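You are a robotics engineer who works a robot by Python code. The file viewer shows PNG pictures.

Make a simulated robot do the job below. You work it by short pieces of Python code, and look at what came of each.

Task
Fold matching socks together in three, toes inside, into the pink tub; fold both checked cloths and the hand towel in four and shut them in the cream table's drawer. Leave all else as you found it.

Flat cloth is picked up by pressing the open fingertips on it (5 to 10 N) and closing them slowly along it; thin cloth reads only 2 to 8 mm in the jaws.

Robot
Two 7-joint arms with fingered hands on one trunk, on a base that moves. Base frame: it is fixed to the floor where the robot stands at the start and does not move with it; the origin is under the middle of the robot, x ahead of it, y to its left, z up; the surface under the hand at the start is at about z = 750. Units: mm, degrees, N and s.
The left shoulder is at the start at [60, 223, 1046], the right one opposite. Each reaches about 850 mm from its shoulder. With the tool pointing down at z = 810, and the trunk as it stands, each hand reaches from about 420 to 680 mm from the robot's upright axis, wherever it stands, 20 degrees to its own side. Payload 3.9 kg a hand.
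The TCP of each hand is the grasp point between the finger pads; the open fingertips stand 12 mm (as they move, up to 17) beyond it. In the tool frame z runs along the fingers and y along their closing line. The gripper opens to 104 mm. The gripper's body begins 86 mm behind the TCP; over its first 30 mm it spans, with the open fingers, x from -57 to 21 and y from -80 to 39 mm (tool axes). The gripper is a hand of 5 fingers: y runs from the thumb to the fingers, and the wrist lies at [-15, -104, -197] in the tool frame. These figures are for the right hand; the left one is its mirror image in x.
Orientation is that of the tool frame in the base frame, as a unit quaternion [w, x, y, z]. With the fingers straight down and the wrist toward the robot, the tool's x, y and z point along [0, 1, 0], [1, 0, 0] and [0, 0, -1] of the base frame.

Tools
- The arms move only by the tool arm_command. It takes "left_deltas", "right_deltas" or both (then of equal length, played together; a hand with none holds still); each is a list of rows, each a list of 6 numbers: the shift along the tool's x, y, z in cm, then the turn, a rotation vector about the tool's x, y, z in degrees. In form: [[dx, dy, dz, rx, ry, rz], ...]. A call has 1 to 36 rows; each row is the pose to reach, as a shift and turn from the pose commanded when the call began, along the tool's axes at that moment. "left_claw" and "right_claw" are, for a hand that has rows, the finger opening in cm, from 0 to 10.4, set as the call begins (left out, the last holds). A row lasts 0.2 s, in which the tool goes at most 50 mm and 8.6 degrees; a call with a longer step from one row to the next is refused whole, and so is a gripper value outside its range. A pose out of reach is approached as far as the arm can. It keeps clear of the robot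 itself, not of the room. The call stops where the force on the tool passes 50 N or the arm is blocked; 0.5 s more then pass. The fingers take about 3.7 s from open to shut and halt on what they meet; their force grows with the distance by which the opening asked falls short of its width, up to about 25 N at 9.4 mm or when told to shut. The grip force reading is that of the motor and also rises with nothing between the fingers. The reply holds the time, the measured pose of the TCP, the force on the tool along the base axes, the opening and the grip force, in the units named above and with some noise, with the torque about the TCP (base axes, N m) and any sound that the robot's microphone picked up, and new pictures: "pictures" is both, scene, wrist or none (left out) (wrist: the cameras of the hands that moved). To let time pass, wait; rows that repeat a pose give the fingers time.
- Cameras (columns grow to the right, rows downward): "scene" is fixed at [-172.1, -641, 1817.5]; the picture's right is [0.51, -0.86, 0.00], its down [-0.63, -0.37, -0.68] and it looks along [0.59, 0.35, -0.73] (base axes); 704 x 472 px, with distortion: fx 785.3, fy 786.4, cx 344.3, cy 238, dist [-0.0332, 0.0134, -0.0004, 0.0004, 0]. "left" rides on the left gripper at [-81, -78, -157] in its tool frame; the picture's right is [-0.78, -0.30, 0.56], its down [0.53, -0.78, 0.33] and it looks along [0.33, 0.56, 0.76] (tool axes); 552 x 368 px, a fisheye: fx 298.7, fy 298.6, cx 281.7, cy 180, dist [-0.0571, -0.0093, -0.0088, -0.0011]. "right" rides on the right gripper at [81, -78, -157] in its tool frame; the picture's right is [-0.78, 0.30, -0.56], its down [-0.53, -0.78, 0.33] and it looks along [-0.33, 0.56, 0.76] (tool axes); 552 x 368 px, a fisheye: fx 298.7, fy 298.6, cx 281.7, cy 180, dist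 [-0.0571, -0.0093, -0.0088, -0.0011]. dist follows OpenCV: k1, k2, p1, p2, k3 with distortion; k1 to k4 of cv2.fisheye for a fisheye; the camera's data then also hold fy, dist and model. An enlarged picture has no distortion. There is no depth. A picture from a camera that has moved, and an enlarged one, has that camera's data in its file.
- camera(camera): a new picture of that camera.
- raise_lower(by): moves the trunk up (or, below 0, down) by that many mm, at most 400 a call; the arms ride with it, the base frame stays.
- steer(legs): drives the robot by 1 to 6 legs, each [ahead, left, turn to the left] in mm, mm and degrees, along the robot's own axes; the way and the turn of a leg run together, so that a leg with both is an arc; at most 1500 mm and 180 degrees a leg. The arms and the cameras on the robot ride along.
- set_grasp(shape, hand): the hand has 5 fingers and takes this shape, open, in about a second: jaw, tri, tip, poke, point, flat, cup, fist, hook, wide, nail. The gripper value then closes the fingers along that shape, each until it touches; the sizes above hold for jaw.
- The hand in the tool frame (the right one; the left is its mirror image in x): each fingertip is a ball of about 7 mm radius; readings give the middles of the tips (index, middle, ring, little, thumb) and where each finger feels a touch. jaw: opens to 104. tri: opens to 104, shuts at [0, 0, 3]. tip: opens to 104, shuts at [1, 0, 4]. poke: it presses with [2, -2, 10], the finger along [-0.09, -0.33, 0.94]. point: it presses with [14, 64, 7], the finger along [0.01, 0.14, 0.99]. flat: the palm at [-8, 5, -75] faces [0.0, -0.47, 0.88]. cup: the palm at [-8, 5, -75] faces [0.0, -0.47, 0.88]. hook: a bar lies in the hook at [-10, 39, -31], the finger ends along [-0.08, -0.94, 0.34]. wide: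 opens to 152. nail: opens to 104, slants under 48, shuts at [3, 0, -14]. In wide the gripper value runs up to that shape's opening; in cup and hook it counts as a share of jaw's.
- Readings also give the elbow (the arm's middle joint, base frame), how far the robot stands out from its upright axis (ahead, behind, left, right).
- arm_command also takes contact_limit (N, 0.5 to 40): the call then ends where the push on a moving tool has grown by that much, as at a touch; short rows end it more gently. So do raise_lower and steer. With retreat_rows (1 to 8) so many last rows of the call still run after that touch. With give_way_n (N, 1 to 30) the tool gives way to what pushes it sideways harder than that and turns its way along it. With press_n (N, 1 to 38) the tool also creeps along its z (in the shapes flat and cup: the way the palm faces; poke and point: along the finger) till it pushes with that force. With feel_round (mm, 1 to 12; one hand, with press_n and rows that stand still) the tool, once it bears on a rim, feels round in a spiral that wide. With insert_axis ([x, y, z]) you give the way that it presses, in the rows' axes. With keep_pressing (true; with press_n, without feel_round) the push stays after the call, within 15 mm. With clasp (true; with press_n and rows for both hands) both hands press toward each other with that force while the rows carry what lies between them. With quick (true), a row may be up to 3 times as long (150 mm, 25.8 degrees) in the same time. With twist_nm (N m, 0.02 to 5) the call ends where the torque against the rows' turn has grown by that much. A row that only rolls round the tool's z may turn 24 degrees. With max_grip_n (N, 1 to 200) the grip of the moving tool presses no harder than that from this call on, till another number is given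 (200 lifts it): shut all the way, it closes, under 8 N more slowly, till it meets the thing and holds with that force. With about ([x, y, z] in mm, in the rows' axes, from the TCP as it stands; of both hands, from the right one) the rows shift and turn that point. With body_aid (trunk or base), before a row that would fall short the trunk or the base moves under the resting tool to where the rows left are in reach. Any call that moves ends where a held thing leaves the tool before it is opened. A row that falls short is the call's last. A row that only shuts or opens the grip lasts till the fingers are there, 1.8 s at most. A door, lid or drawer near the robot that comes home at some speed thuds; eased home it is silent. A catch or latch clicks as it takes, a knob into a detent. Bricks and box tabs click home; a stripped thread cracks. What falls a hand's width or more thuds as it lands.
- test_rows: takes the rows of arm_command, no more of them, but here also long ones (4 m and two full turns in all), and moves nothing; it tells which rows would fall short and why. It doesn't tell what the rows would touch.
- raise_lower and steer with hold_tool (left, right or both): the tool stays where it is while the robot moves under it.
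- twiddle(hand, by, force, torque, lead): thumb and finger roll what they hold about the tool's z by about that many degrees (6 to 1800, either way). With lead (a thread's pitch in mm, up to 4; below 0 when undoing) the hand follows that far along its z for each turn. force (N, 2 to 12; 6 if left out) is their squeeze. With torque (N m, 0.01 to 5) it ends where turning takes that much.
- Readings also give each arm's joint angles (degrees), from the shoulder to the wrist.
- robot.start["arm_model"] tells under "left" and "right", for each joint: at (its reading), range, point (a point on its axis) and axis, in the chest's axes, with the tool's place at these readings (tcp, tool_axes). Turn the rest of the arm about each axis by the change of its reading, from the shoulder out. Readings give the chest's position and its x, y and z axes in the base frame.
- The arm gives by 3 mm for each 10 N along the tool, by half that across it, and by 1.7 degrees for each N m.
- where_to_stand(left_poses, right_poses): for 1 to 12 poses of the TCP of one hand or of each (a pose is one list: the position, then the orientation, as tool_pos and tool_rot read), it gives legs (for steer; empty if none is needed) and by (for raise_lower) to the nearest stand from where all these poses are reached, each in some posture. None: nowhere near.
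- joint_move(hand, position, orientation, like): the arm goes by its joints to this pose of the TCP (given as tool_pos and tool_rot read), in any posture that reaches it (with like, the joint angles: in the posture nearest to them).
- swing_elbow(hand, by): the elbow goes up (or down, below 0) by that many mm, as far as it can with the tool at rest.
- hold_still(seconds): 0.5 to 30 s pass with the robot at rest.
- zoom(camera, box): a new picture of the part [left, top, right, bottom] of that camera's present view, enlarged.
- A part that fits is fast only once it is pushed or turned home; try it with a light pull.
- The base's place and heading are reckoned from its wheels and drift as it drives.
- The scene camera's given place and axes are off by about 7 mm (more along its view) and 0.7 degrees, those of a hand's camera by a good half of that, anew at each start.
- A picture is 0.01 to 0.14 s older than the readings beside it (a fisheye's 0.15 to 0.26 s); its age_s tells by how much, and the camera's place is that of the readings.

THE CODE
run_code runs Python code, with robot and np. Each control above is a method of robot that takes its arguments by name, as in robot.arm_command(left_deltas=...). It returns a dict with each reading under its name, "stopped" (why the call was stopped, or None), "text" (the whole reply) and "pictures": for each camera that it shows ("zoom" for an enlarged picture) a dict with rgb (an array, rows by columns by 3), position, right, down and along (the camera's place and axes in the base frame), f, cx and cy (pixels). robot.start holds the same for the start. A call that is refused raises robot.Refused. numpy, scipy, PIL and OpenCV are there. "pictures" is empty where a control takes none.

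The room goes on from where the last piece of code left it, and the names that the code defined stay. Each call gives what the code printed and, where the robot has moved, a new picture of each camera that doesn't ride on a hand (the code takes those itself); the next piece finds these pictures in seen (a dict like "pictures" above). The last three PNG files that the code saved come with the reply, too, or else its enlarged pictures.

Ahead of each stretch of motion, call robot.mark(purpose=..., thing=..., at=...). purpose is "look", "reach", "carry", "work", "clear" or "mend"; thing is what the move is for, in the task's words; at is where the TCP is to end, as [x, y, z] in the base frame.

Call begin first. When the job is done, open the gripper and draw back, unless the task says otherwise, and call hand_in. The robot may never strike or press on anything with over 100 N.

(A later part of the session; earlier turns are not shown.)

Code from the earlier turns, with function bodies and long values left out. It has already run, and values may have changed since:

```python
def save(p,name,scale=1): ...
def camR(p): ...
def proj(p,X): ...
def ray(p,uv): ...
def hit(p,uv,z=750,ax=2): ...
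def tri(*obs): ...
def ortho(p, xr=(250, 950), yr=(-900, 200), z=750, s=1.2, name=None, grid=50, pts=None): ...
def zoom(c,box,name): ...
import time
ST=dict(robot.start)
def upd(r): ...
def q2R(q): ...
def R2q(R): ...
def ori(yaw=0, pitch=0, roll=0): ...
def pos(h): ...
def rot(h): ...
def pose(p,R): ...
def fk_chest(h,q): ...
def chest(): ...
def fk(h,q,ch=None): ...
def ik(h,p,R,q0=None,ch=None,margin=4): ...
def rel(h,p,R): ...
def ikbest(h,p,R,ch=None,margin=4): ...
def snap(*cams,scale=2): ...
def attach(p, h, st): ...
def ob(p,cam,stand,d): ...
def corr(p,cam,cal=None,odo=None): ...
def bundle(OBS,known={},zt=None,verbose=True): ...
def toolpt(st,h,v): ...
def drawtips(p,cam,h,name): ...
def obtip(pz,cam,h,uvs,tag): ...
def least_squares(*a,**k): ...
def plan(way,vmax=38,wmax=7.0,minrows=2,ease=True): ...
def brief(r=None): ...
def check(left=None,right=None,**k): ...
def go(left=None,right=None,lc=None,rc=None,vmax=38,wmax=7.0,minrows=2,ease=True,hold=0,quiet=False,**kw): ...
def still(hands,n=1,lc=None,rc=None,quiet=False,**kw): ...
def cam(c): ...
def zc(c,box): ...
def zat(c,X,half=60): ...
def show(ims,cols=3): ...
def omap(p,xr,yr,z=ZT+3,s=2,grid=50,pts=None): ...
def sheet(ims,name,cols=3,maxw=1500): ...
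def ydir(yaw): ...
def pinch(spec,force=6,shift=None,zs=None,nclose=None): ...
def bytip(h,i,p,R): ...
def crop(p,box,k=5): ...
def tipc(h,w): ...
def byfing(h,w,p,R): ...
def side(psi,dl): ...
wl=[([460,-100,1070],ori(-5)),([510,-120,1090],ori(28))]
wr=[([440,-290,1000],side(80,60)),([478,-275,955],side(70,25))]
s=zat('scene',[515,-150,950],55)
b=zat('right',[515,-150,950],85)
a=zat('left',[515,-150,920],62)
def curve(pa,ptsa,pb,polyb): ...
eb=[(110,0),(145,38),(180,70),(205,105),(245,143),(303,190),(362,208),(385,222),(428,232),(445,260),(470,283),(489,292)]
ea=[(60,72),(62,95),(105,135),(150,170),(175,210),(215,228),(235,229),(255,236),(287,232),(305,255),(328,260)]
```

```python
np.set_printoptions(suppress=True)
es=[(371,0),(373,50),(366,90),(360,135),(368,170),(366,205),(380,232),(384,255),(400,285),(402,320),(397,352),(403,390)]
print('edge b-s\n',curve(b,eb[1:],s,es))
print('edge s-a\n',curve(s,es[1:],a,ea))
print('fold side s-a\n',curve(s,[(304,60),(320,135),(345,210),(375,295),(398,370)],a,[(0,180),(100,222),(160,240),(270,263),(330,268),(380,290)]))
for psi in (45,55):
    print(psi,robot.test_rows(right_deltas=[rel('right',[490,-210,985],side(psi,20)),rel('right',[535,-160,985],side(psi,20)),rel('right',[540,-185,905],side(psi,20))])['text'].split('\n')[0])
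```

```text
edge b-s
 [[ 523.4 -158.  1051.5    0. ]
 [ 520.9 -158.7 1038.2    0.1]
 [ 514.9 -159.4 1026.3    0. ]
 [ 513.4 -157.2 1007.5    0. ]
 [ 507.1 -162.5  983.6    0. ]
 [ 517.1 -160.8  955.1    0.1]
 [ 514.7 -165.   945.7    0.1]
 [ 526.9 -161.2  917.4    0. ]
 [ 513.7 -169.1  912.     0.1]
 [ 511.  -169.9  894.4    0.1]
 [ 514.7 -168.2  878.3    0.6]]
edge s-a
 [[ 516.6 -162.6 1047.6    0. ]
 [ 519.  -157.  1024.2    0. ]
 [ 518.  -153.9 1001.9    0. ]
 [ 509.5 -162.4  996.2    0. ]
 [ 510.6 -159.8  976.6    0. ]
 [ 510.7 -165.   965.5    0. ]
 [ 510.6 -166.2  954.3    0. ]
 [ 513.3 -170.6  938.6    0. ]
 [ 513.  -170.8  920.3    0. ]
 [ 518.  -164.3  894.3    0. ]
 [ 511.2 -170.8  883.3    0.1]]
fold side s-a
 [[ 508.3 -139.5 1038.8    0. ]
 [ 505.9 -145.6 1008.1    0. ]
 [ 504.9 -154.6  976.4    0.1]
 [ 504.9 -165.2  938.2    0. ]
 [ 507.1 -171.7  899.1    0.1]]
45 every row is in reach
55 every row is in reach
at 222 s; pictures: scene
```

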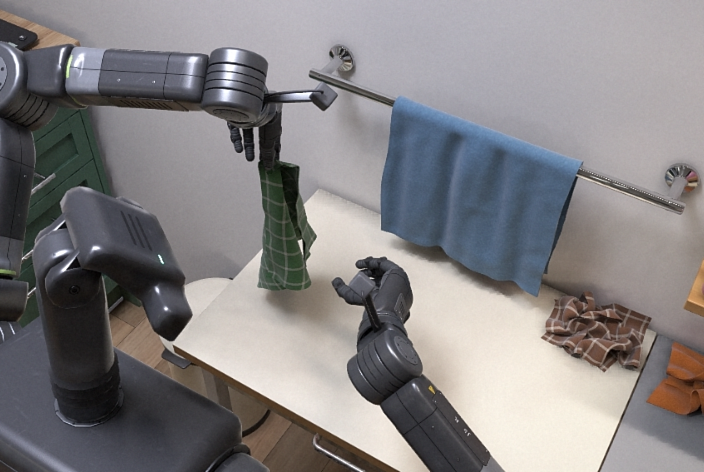

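```python
Rs=side(42,15)
wr=[bytip('right',4,[470,-215,1005],side(52,18)),bytip('right',4,[489,-171,1030],Rs),bytip('right',4,[527,-138,1028],Rs)]
if check(None,wr,vmax=16):
    robot.mark(purpose="reach",thing="green checked cloth, free edge",at=list(wr[-1][0]))
    go(None,wr,vmax=16)
    s=zat('scene',[520,-150,980],50); b=zat('right',[520,-150,1000],110); a=zat('left',[520,-150,990],75)
    show([s,b,a],2)
```

```text
13 rows: every row is in reach
left [ 510.  -119.6 1090.2] yaw/pitch/roll [27.7  0.1  0.1] F [0.0, 0.2, -0.2] w 0.0 g 25.5 elb [312.0, 128.0, 1243.0]
right [ 540.  -157.4 1029.9] yaw/pitch/roll [-48.   -0.1  75. ] F [-0.8, 0.2, 0.3] w 28.8 g 0.1 elb [356.0, -454.0, 891.0]
  > right joints allow a turn about the tool's z of: [30.0, -130.0]
at 226 s; pictures: scene, v67.png
```

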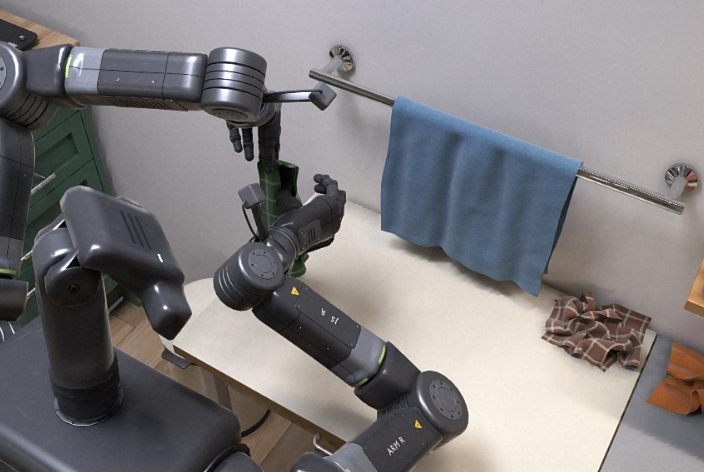

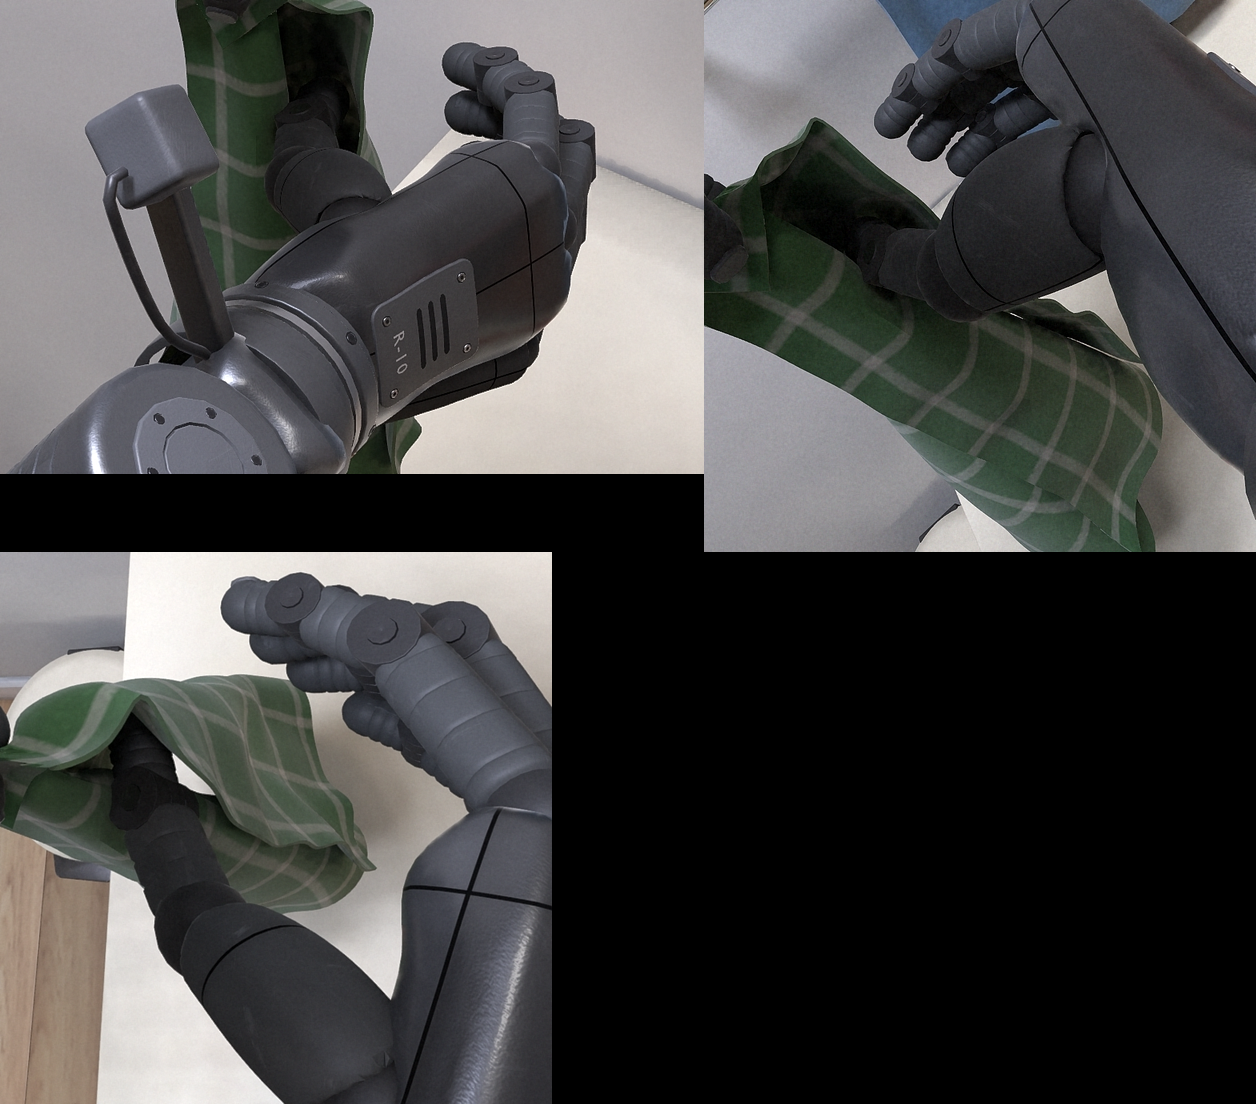

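```python
Rs2=side(48,15)
wr=[([541,-164,990],Rs),([542,-174,945],Rs2),([541,-180,912],Rs2)]
robot.mark(purpose="reach",thing="green checked cloth, second corner",at=[541,-180,912])
go(None,wr,rc=1.2,vmax=16)
s=zat('scene',[535,-175,920],40); b=zat('right',pos('right'),90); a=zat('left',pos('right'),50)
show([s,b,a],2)
```

```text
left [ 510.  -120.  1090.2] yaw/pitch/roll [27.7  0.1  0.1] F [0.1, 0.1, -0.1] w 0.0 g 25.2 elb [312.0, 128.0, 1243.0]
right [ 541.2 -180.6  911.4] yaw/pitch/roll [-42.1  -0.1  75.1] F [-0.7, 0.2, 0.2] w 12.2 g 0.1 elb [295.0, -533.0, 835.0]
  > right joints allow a turn about the tool's z of: [90.0, -240.0]
at 229 s; pictures: scene, v68.png
```

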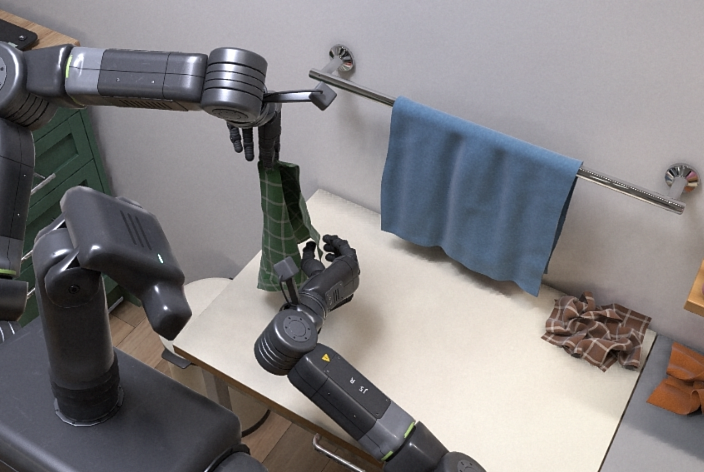

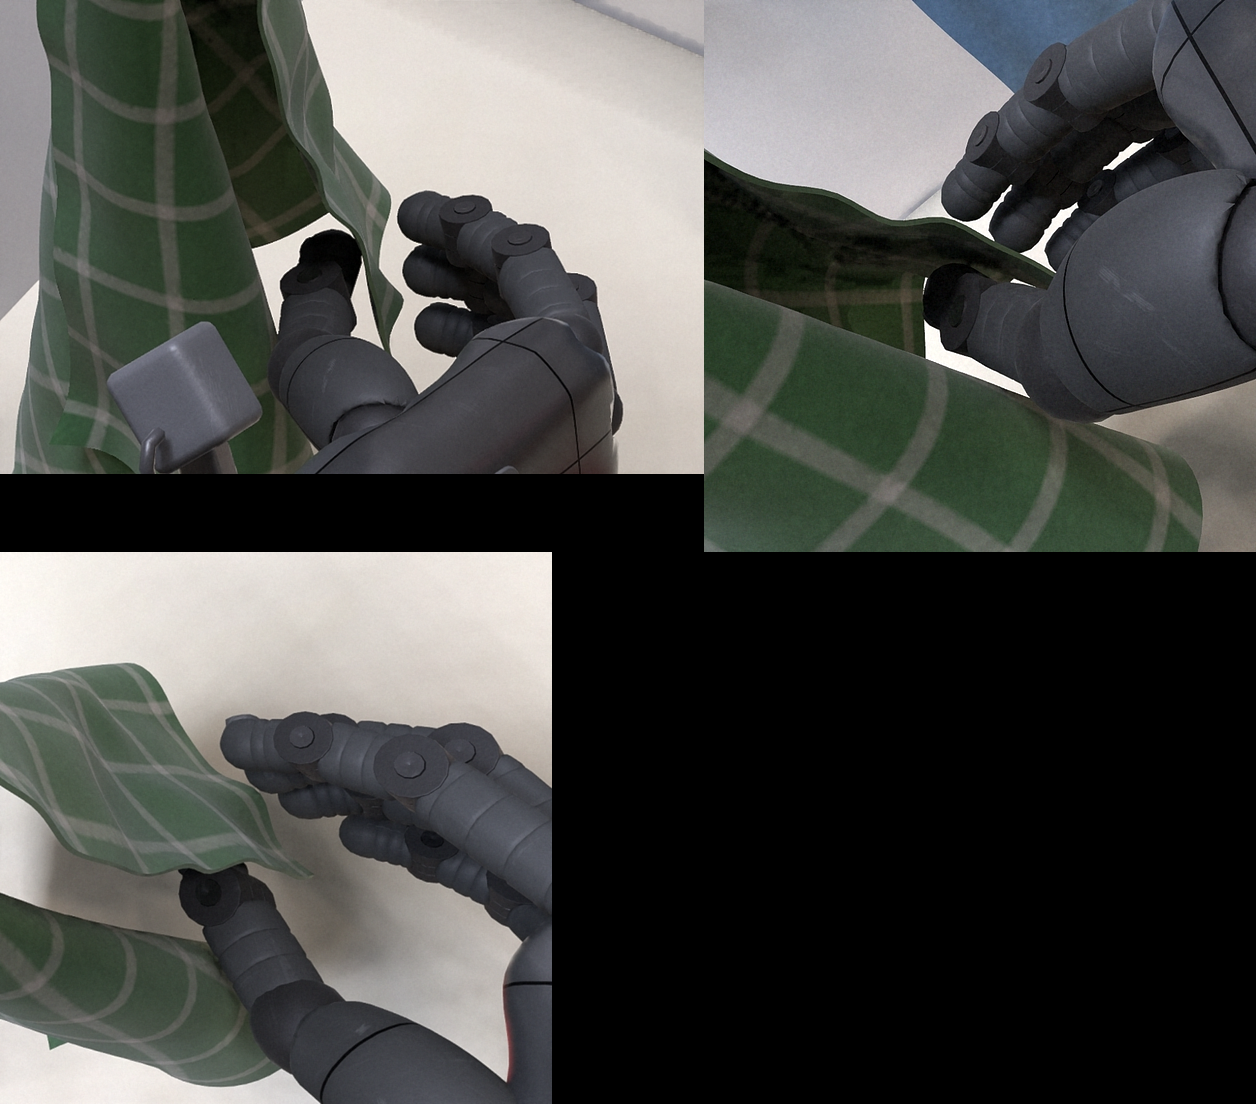

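```python
cn=tri((s,(391,352)),(a,(313,327))); print('corner',cn,'in tool',rot('right').inv().apply(cn[0]-pos('right')).round())
go(None,[(pos('right')+rot('right').apply([0,-2,3]),rot('right'))],rc=0,minrows=3,ease=False,hold=2)
print(ST['right_fingertips'])
s=zat('scene',[535,-175,920],40); b=zat('right',pos('right'),90); a=zat('left',pos('right'),50)
show([s,b,a],2)
```

```text
corner (array([ 521.2, -195.6,  900.5]), [1.7, 1.7]) in tool [-17.  -5. -21.]
left [ 509.9 -120.  1090.1] yaw/pitch/roll [27.7  0.1  0.1] F [0.0, 0.3, -0.5] w 0.0 g 25.1 elb [312.0, 128.0, 1243.0]
right [ 541.9 -176.7  911.3] yaw/pitch/roll [-42.3  -0.1  75.1] F [-0.9, 0.0, 0.2] w 0.0 g 25.0 elb [296.0, -529.0, 834.0]
  > left_mean force: [-0.01, 0.19, -0.16]
  > right_mean force: [-0.88, 0.05, 0.08]
  > right joints allow a turn about the tool's z of: [90.0, -240.0]
[[6.3, 2.3, 3.9], [-11.8, 2.2, 4.1], [-28.0, -1.3, -0.7], [-42.4, 2.0, -11.4], [-1.3, -5.6, 3.5]]
at 232 s; pictures: scene, v69.png
```

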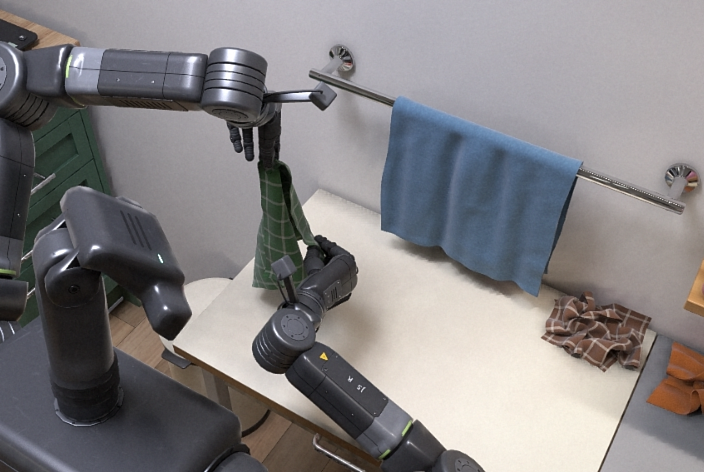

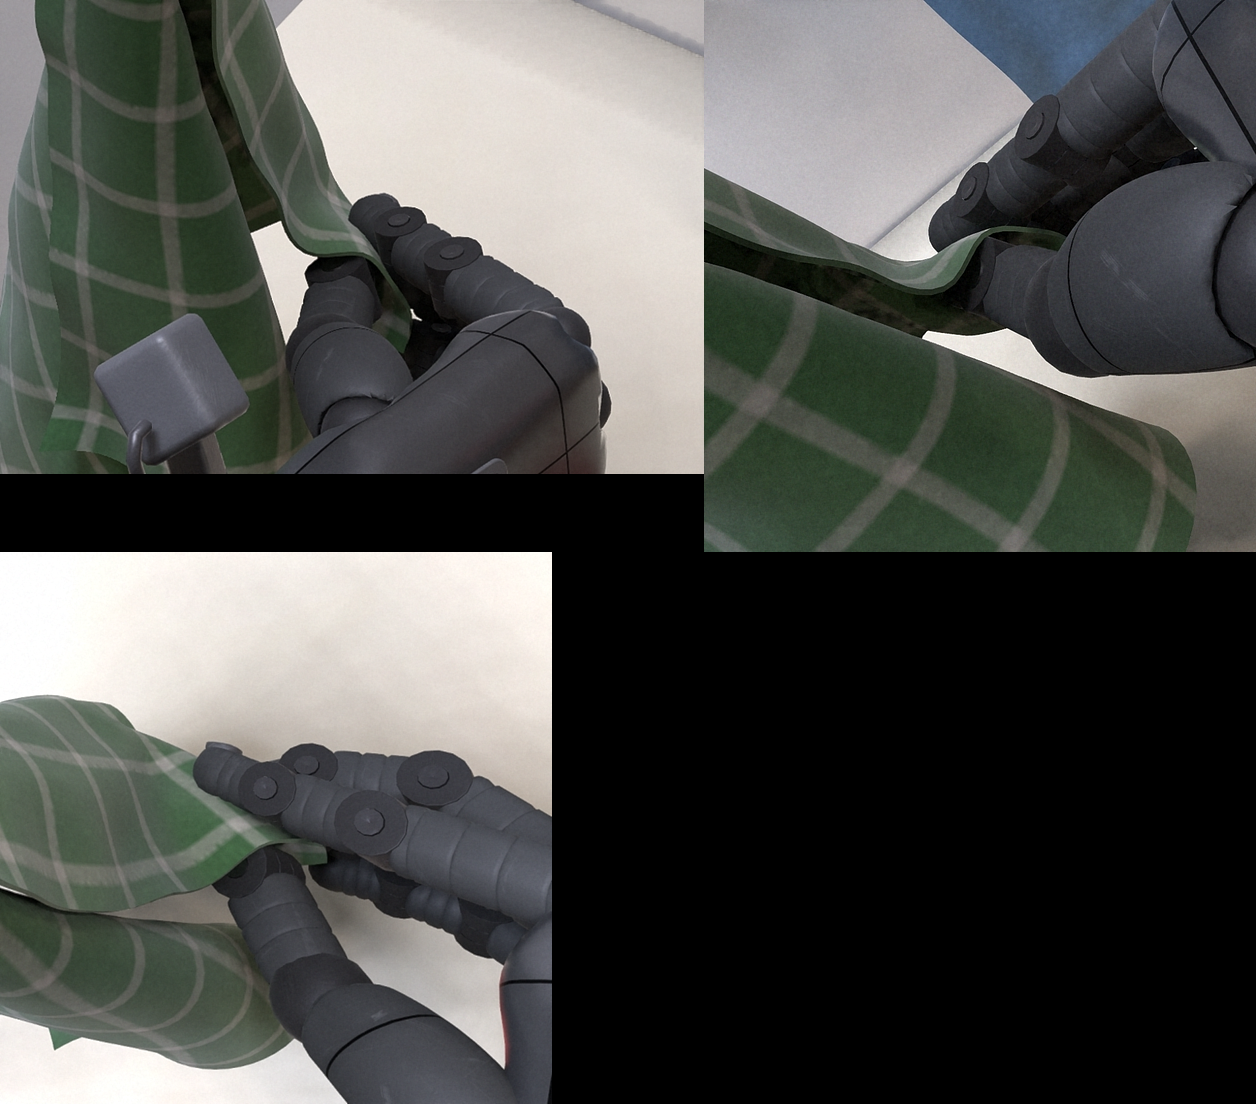

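```python
Lw=[np.array(v,float) for v in([490,-105,1080],[460,-90,1055],[420,-80,1025])]
Dv=[[20,-115,-135],[5,-165,-65],[0,-180,0]]
wl=[(Lw[0],ori(8)),(Lw[1],ori(-14)),(Lw[2],ori(-35))]
wr=[(Lw[0]+Dv[0],ori(-25,0,52)),(Lw[1]+Dv[1],ori(-8,0,26)),(Lw[2]+Dv[2],ori(8,0,0))]
if check(wl,wr,vmax=22):
    robot.mark(purpose="work",thing="green checked cloth, spread",at=[420,-260,1025])
    go(wl,wr,vmax=22,hold=2)
    a=cam('left'); b=cam('right')
    show([a,b,zat('scene',[420,-170,910],100)],2)
```

```text
15 rows: every row is in reach
left [ 419.5  -80.7 1025.3] yaw/pitch/roll [-34.8   0.1   0.1] F [0.1, 0.3, -0.1] w 0.0 g 24.6 elb [260.0, 272.0, 1148.0]
right [ 419.5 -259.7 1024.6] yaw/pitch/roll [ 8.2  0.2 -0.1] F [-0.4, -0.1, 0.2] w 0.0 g 24.6 elb [341.0, -580.0, 1140.0]
  > left_mean force: [-0.03, 0.14, -0.12]
  > right_mean force: [-0.33, -0.06, 0.13]
  > left joints allow a turn about the tool's z of: [190.0, -170.0]
  > right joints allow a turn about the tool's z of: [140.0, -220.0]
at 238 s; pictures: scene, v70.png
```

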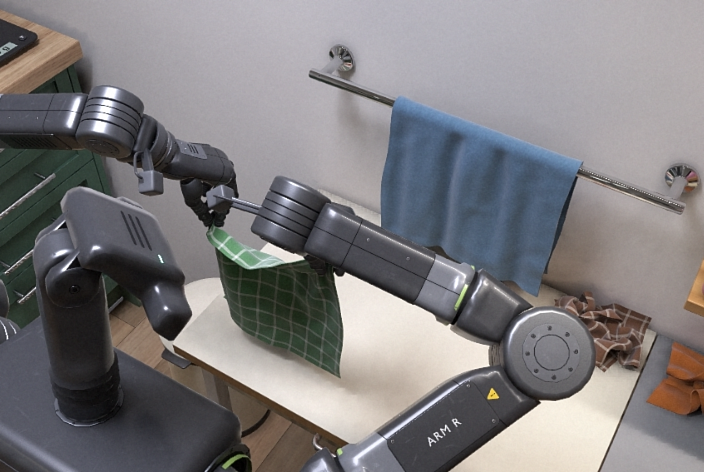

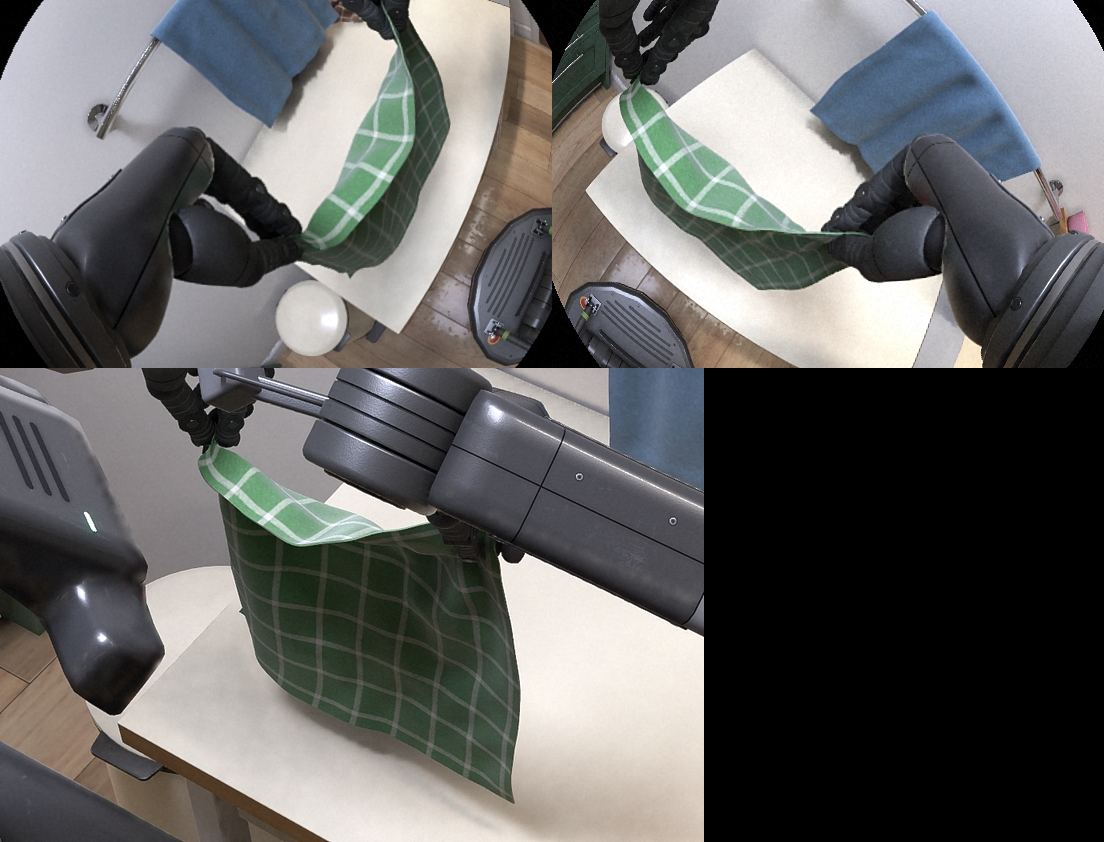

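```python
s=zat('scene',[420,-170,880],80); a=zat('left',[420,-150,830],100); b=zat('right',[420,-150,830],100)
show([s,a,b,omap(cam('left'),(330,540),(-320,0),z=795,s=2.2,grid=10)],2)
```

```text
at 238 s; pictures: v71.png
```

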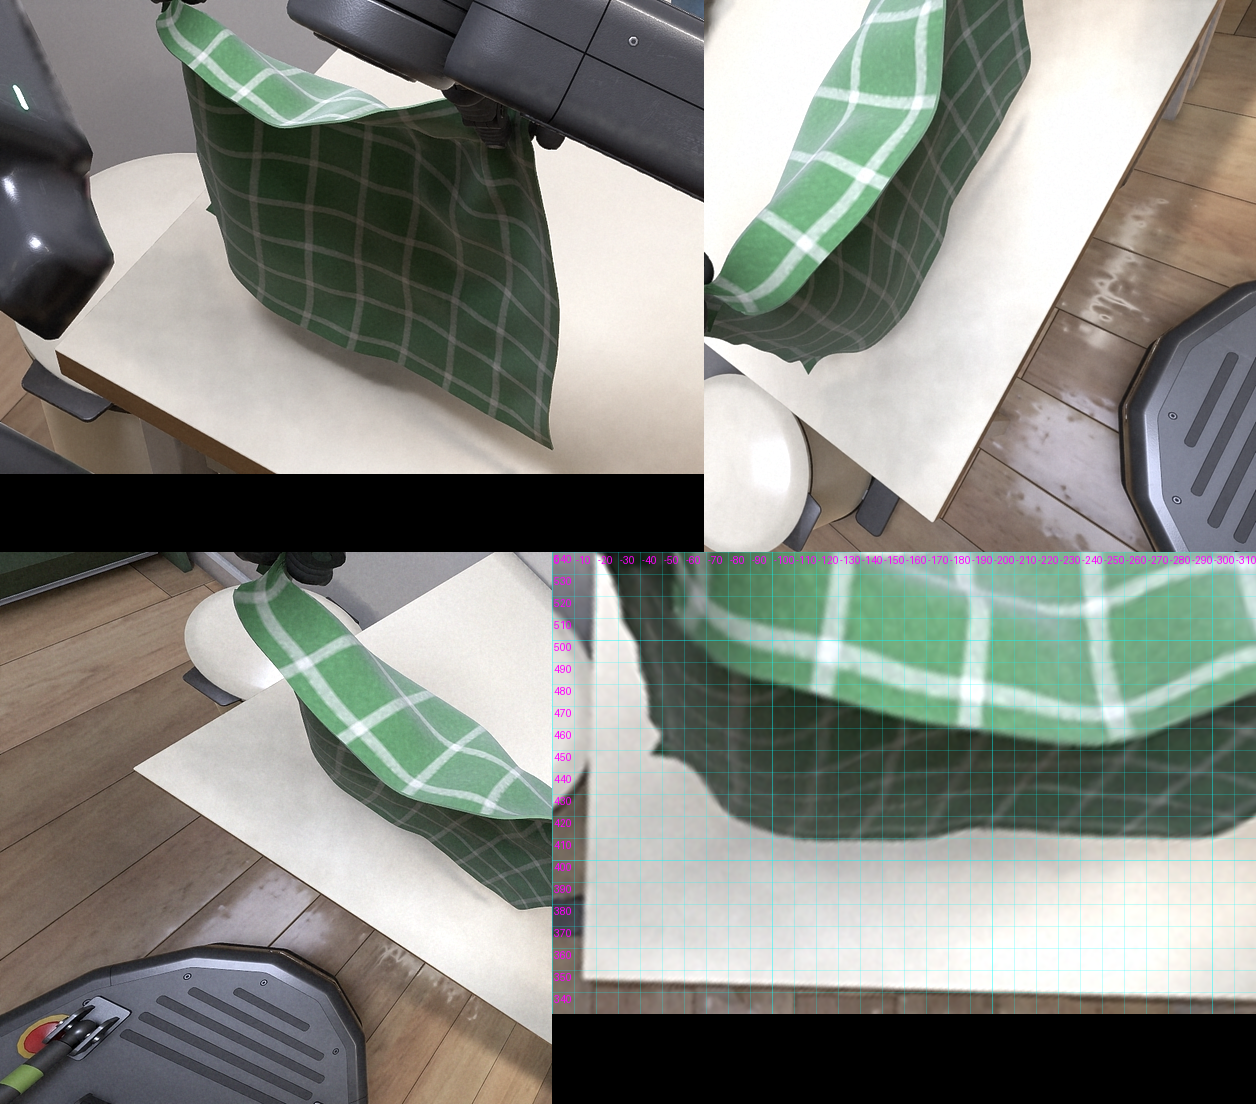

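```python
print('BR',tri((s,(552,449)),(a,(326,66))),'BL',tri((s,(206,210)),(a,(104,374))))
yl,yr=-66,-254; oL,oR=ori(-15),ori(20)
path=[(365,1010),(362,985),(400,955),(470,895),(560,815)]
wl=[([x,yl,z],oL) for x,z in path]; wr=[([x-4,yr,z],oR) for x,z in path]
if check(wl,wr,vmax=22):
    robot.mark(purpose="work",thing="green checked cloth, first fold",at=[556,yr,815])
    go(wl[:1],wr[:1],vmax=18,hold=2,quiet=True)
    go(wl[1:],wr[1:],vmax=22)
    a=cam('left'); b=cam('right'); s=cam('scene')
    show([a,b,zat('scene',[460,-160,770],80),omap(a,(320,600),(-330,20),z=753,s=2,grid=50)],2)
```

```text
BR (array([ 407.6, -296.1,  798.7]), [1.0, 1.0]) BL (array([445.2, -45.1, 799.4]), [0.1, 0.1])
18 rows: every row is in reach
left [559.8 -65.6 814.6] yaw/pitch/roll [-15.1  -0.1   0.5] F [-0.2, 0.2, 0.1] w 0.0 g 25.0 elb [320.0, 237.0, 1068.0]
right [ 554.5 -253.4  814.4] yaw/pitch/roll [20.2 -0.4  0.3] F [-0.4, 0.1, 0.2] w 0.0 g 24.9 elb [351.0, -587.0, 1020.0]
  > left joints allow a turn about the tool's z of: [190.0, -140.0]
  > right joints allow a turn about the tool's z of: [140.0, -190.0]
at 244 s; pictures: scene, v72.png
```

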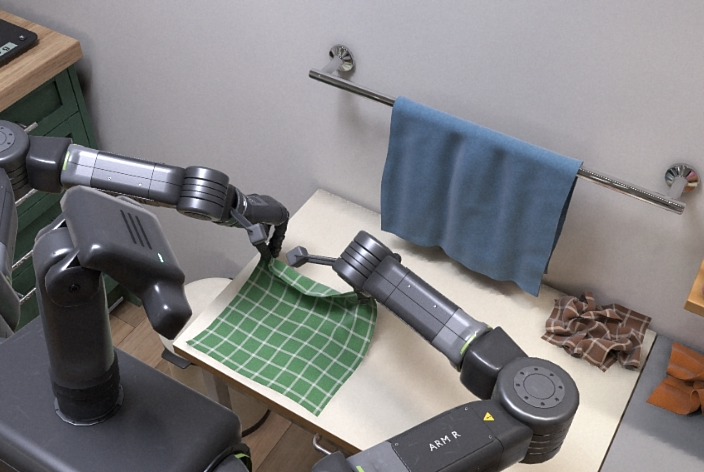

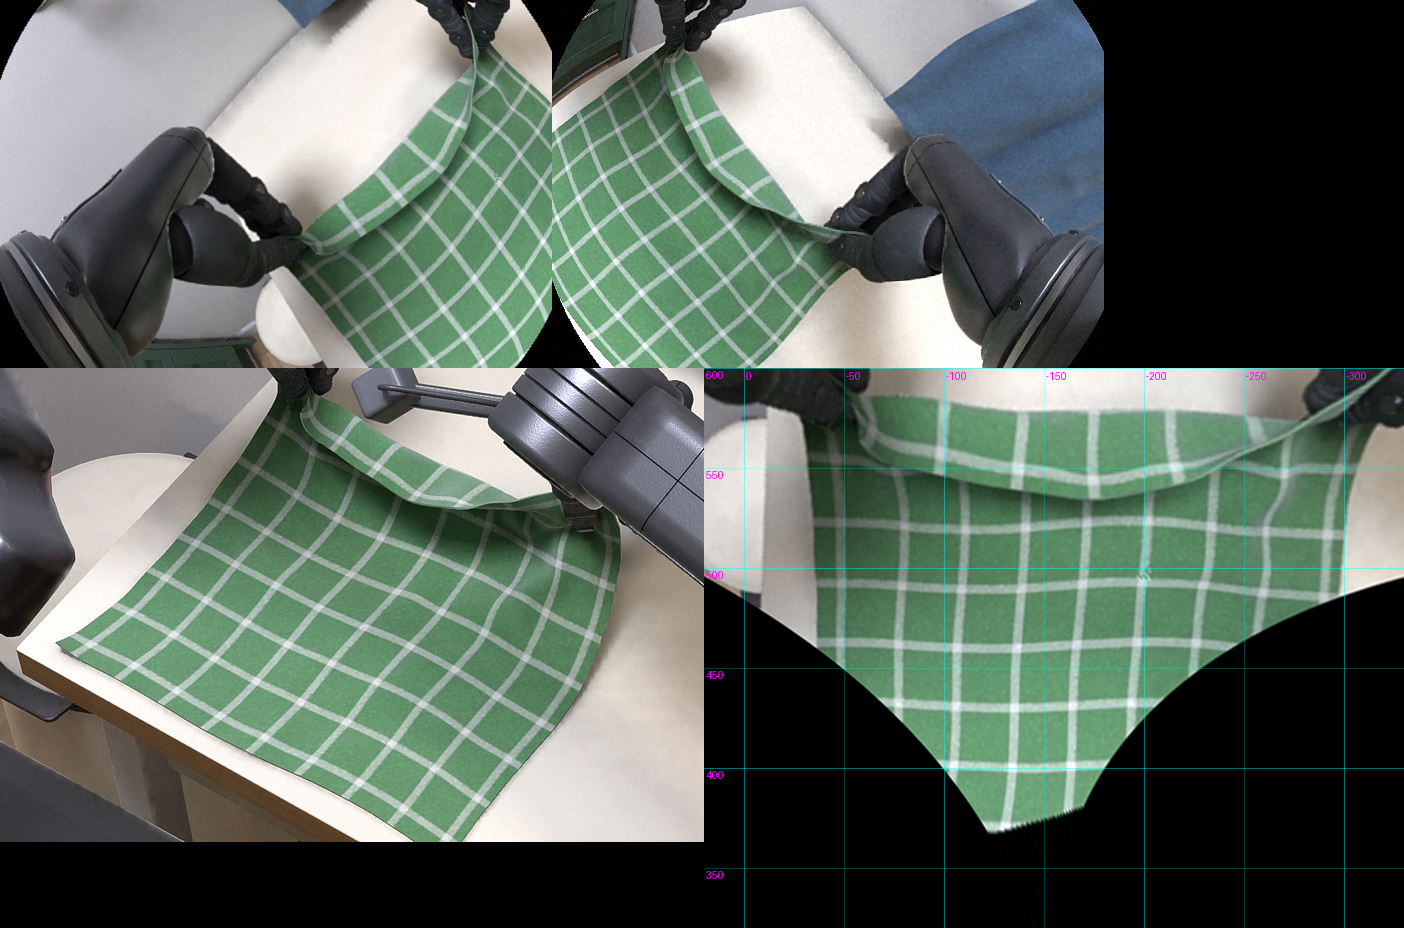

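```python
cs=hit(s,[(187,345),(318,416)],753); print(cs.round())
xl,xr_=cs[0,0]+30,cs[1,0]+24; yl2,yr2=cs[0,1]-36,cs[1,1]+22; print(xl,yl2,xr_,yr2)
wl=[([520,-67,840],oL),([455,yl2,830],ori(-20)),([xl,yl2,785],ori(-25))]
wr=[([516,-256,840],oR),([451,yr2+4,830],ori(18)),([xr_,yr2+2,785],ori(15))]
if check(wl,wr,vmax=18):
    go(wl,wr,vmax=18)
    a=cam('left'); b=cam('right'); s=cam('scene')
    show([a,b,zat('scene',[420,-160,770],70),omap(a,(320,540),(-330,20),z=755,s=2,grid=50),omap(b,(320,540),(-330,20),z=755,s=2,grid=50)],2)
```

```text
[[ 359.  -27.  753.]
 [ 355. -285.  753.]]
389.2640211741385 -62.515696101311846 379.1257149109339 -263.309665612055
13 rows: every row is in reach
left [388.4 -62.9 785.1] yaw/pitch/roll [-25.    0.   -0.4] F [0.1, -1.6, -0.1] w 0.0 g 25.2 elb [264.0, 290.0, 1046.0]
right [ 379.  -260.3  784.9] yaw/pitch/roll [15.   0.   0.2] F [-0.7, 1.8, 0.2] w 0.0 g 25.5 elb [340.0, -600.0, 990.0]
  > left joints allow a turn about the tool's z of: [240.0, 0.0]
  > right joints allow a turn about the tool's z of: [80.0, -260.0]
at 247 s; pictures: scene, v73.png
```

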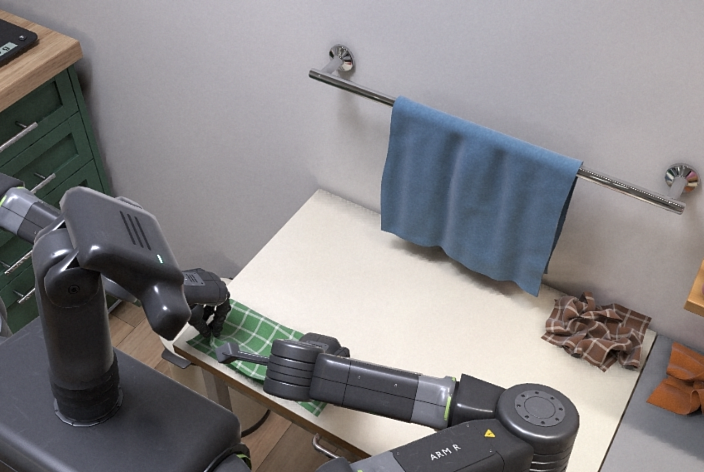

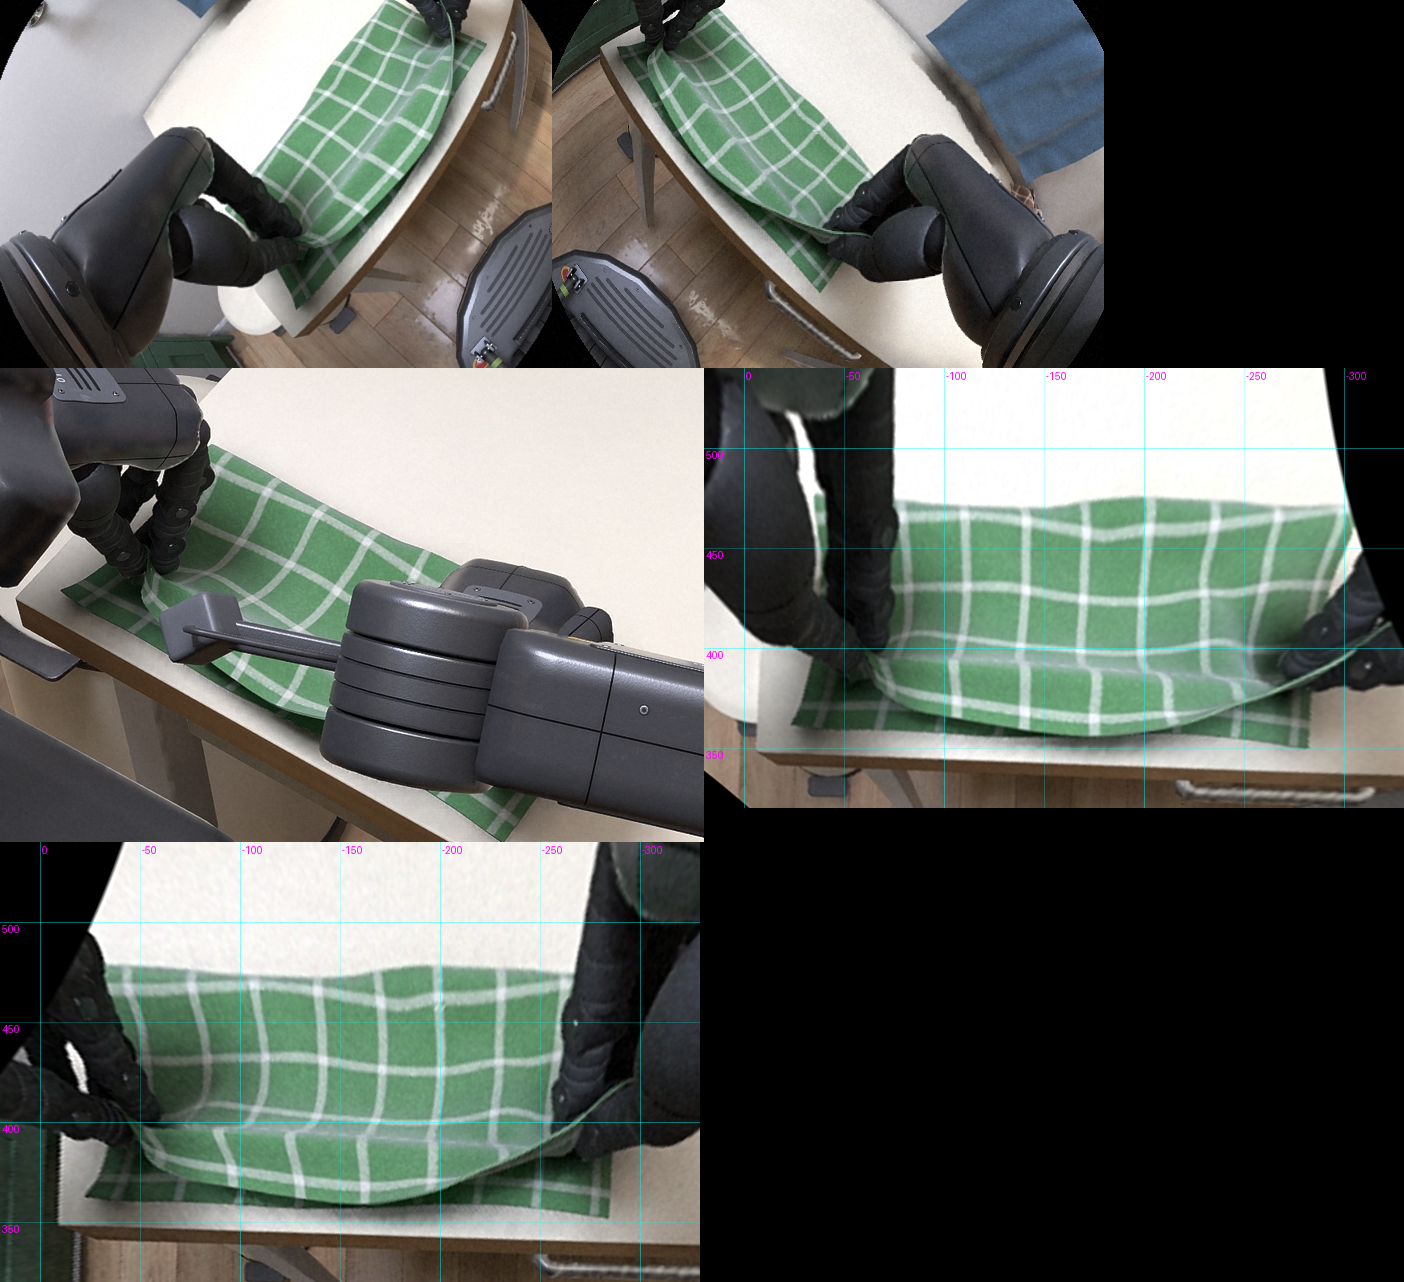

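```python
oL,oR=ori(-28),ori(15)
pl=np.array([386,-63.]); pr=np.array([375,-258.])
go([([*pl,766],oL)],[([*pr,767],oR)],vmax=10,quiet=True)
robot.mark(purpose="clear",thing="green checked cloth",at=[*pl,830])
ql=pl-ydir(-28)*13; qr=pr-ydir(15)*13
go([([*ql,765],oL)],[([*qr,768],oR)],lc=2.7,rc=2.7,minrows=5,ease=False,quiet=True)
go([([*(ql+[3,3]),795],oL),([385,-30,850],ori(-40))],[([*(qr+[-4,-2]),795],oR),([385,-290,850],ori(30))],vmax=20)
a=cam('left'); b=cam('right'); s=cam('scene')
show([zat('left',[400,-70,755],90),zat('right',[400,-250,755],90),omap(a,(320,540),(-330,20),z=755,s=2,grid=50),omap(b,(320,540),(-330,20),z=755,s=2,grid=50)],2)
```

```text
left [376.5 -56.6 764.3] yaw/pitch/roll [-28.2   0.3   0.1] F [-0.2, 0.2, 0.0] w 28.8 g 0.0 elb [251.0, 298.0, 1034.0]
right [ 360.1 -261.6  773.8] yaw/pitch/roll [15.   0.3  0.1] F [-0.3, 0.1, 0.0] w 27.2 g 0.1 elb [338.0, -597.0, 980.0]
  > left hand out of reach, approached as far as the arm can: row 1 (row 1: joint 4 at its end (1 is at the shoulder); short by 8.0 mm and 0.0 degrees)
  > left joints allow a turn about the tool's z of: [240.0, 0.0]
  > right joints allow a turn about the tool's z of: [70.0, -260.0]
at 250 s; pictures: scene, v74.png
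```

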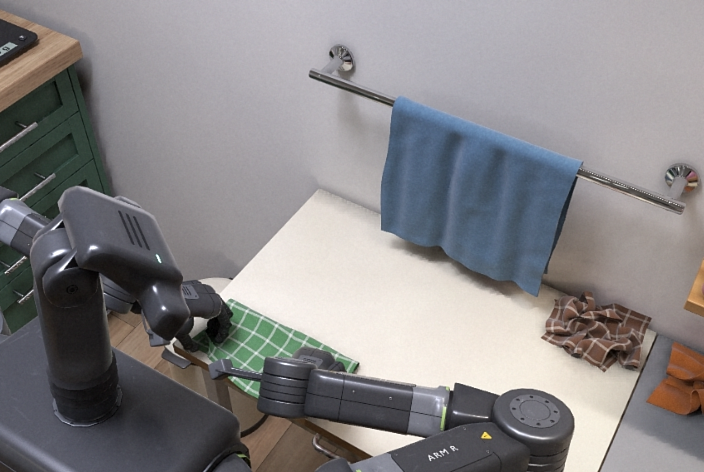

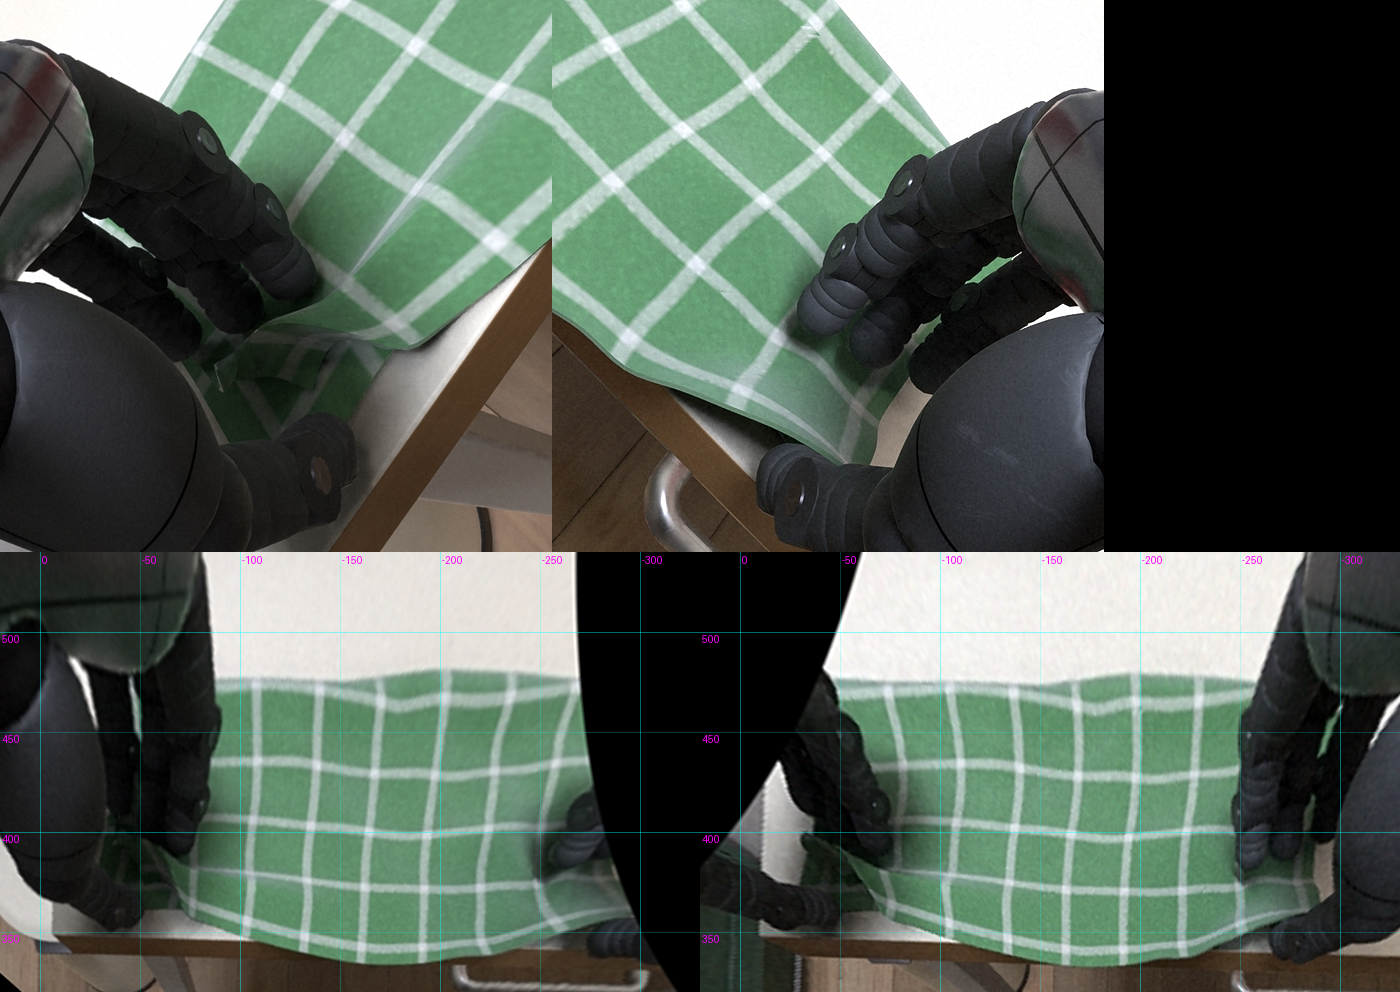

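```python
robot.mark(purpose="mend",thing="green checked cloth, align the edges",at=[404,-62,768])
go([([387,-62,769],oL)],[([372,-259,769],oR)],lc=0,rc=0,minrows=5,ease=False,hold=2,quiet=True)
go([([392,-62,782],oL),([407,-62,780],oL)],[([378,-258,782],oR),([393,-258,780],oR)],vmax=8)
a=cam('left'); b=cam('right'); s=cam('scene')
show([zat('left',[400,-70,755],90),zat('right',[400,-250,755],90),omap(a,(320,540),(-330,20),z=755,s=2,grid=50),omap(b,(320,540),(-330,20),z=755,s=2,grid=50)],2)
```

```text
left [407.4 -61.6 779.6] yaw/pitch/roll [-28.   -0.1  -0.1] F [-0.1, 0.0, 0.0] w 0.0 g 25.6 elb [263.0, 290.0, 1044.0]
right [ 393.  -257.9  779.7] yaw/pitch/roll [15.  -0.3  0. ] F [-0.4, 0.0, 0.2] w 0.0 g 24.7 elb [339.0, -599.0, 988.0]
  > left joints allow a turn about the tool's z of: [230.0, -100.0]
  > right joints allow a turn about the tool's z of: [80.0, -250.0]
at 254 s; pictures: scene, v75.png
```

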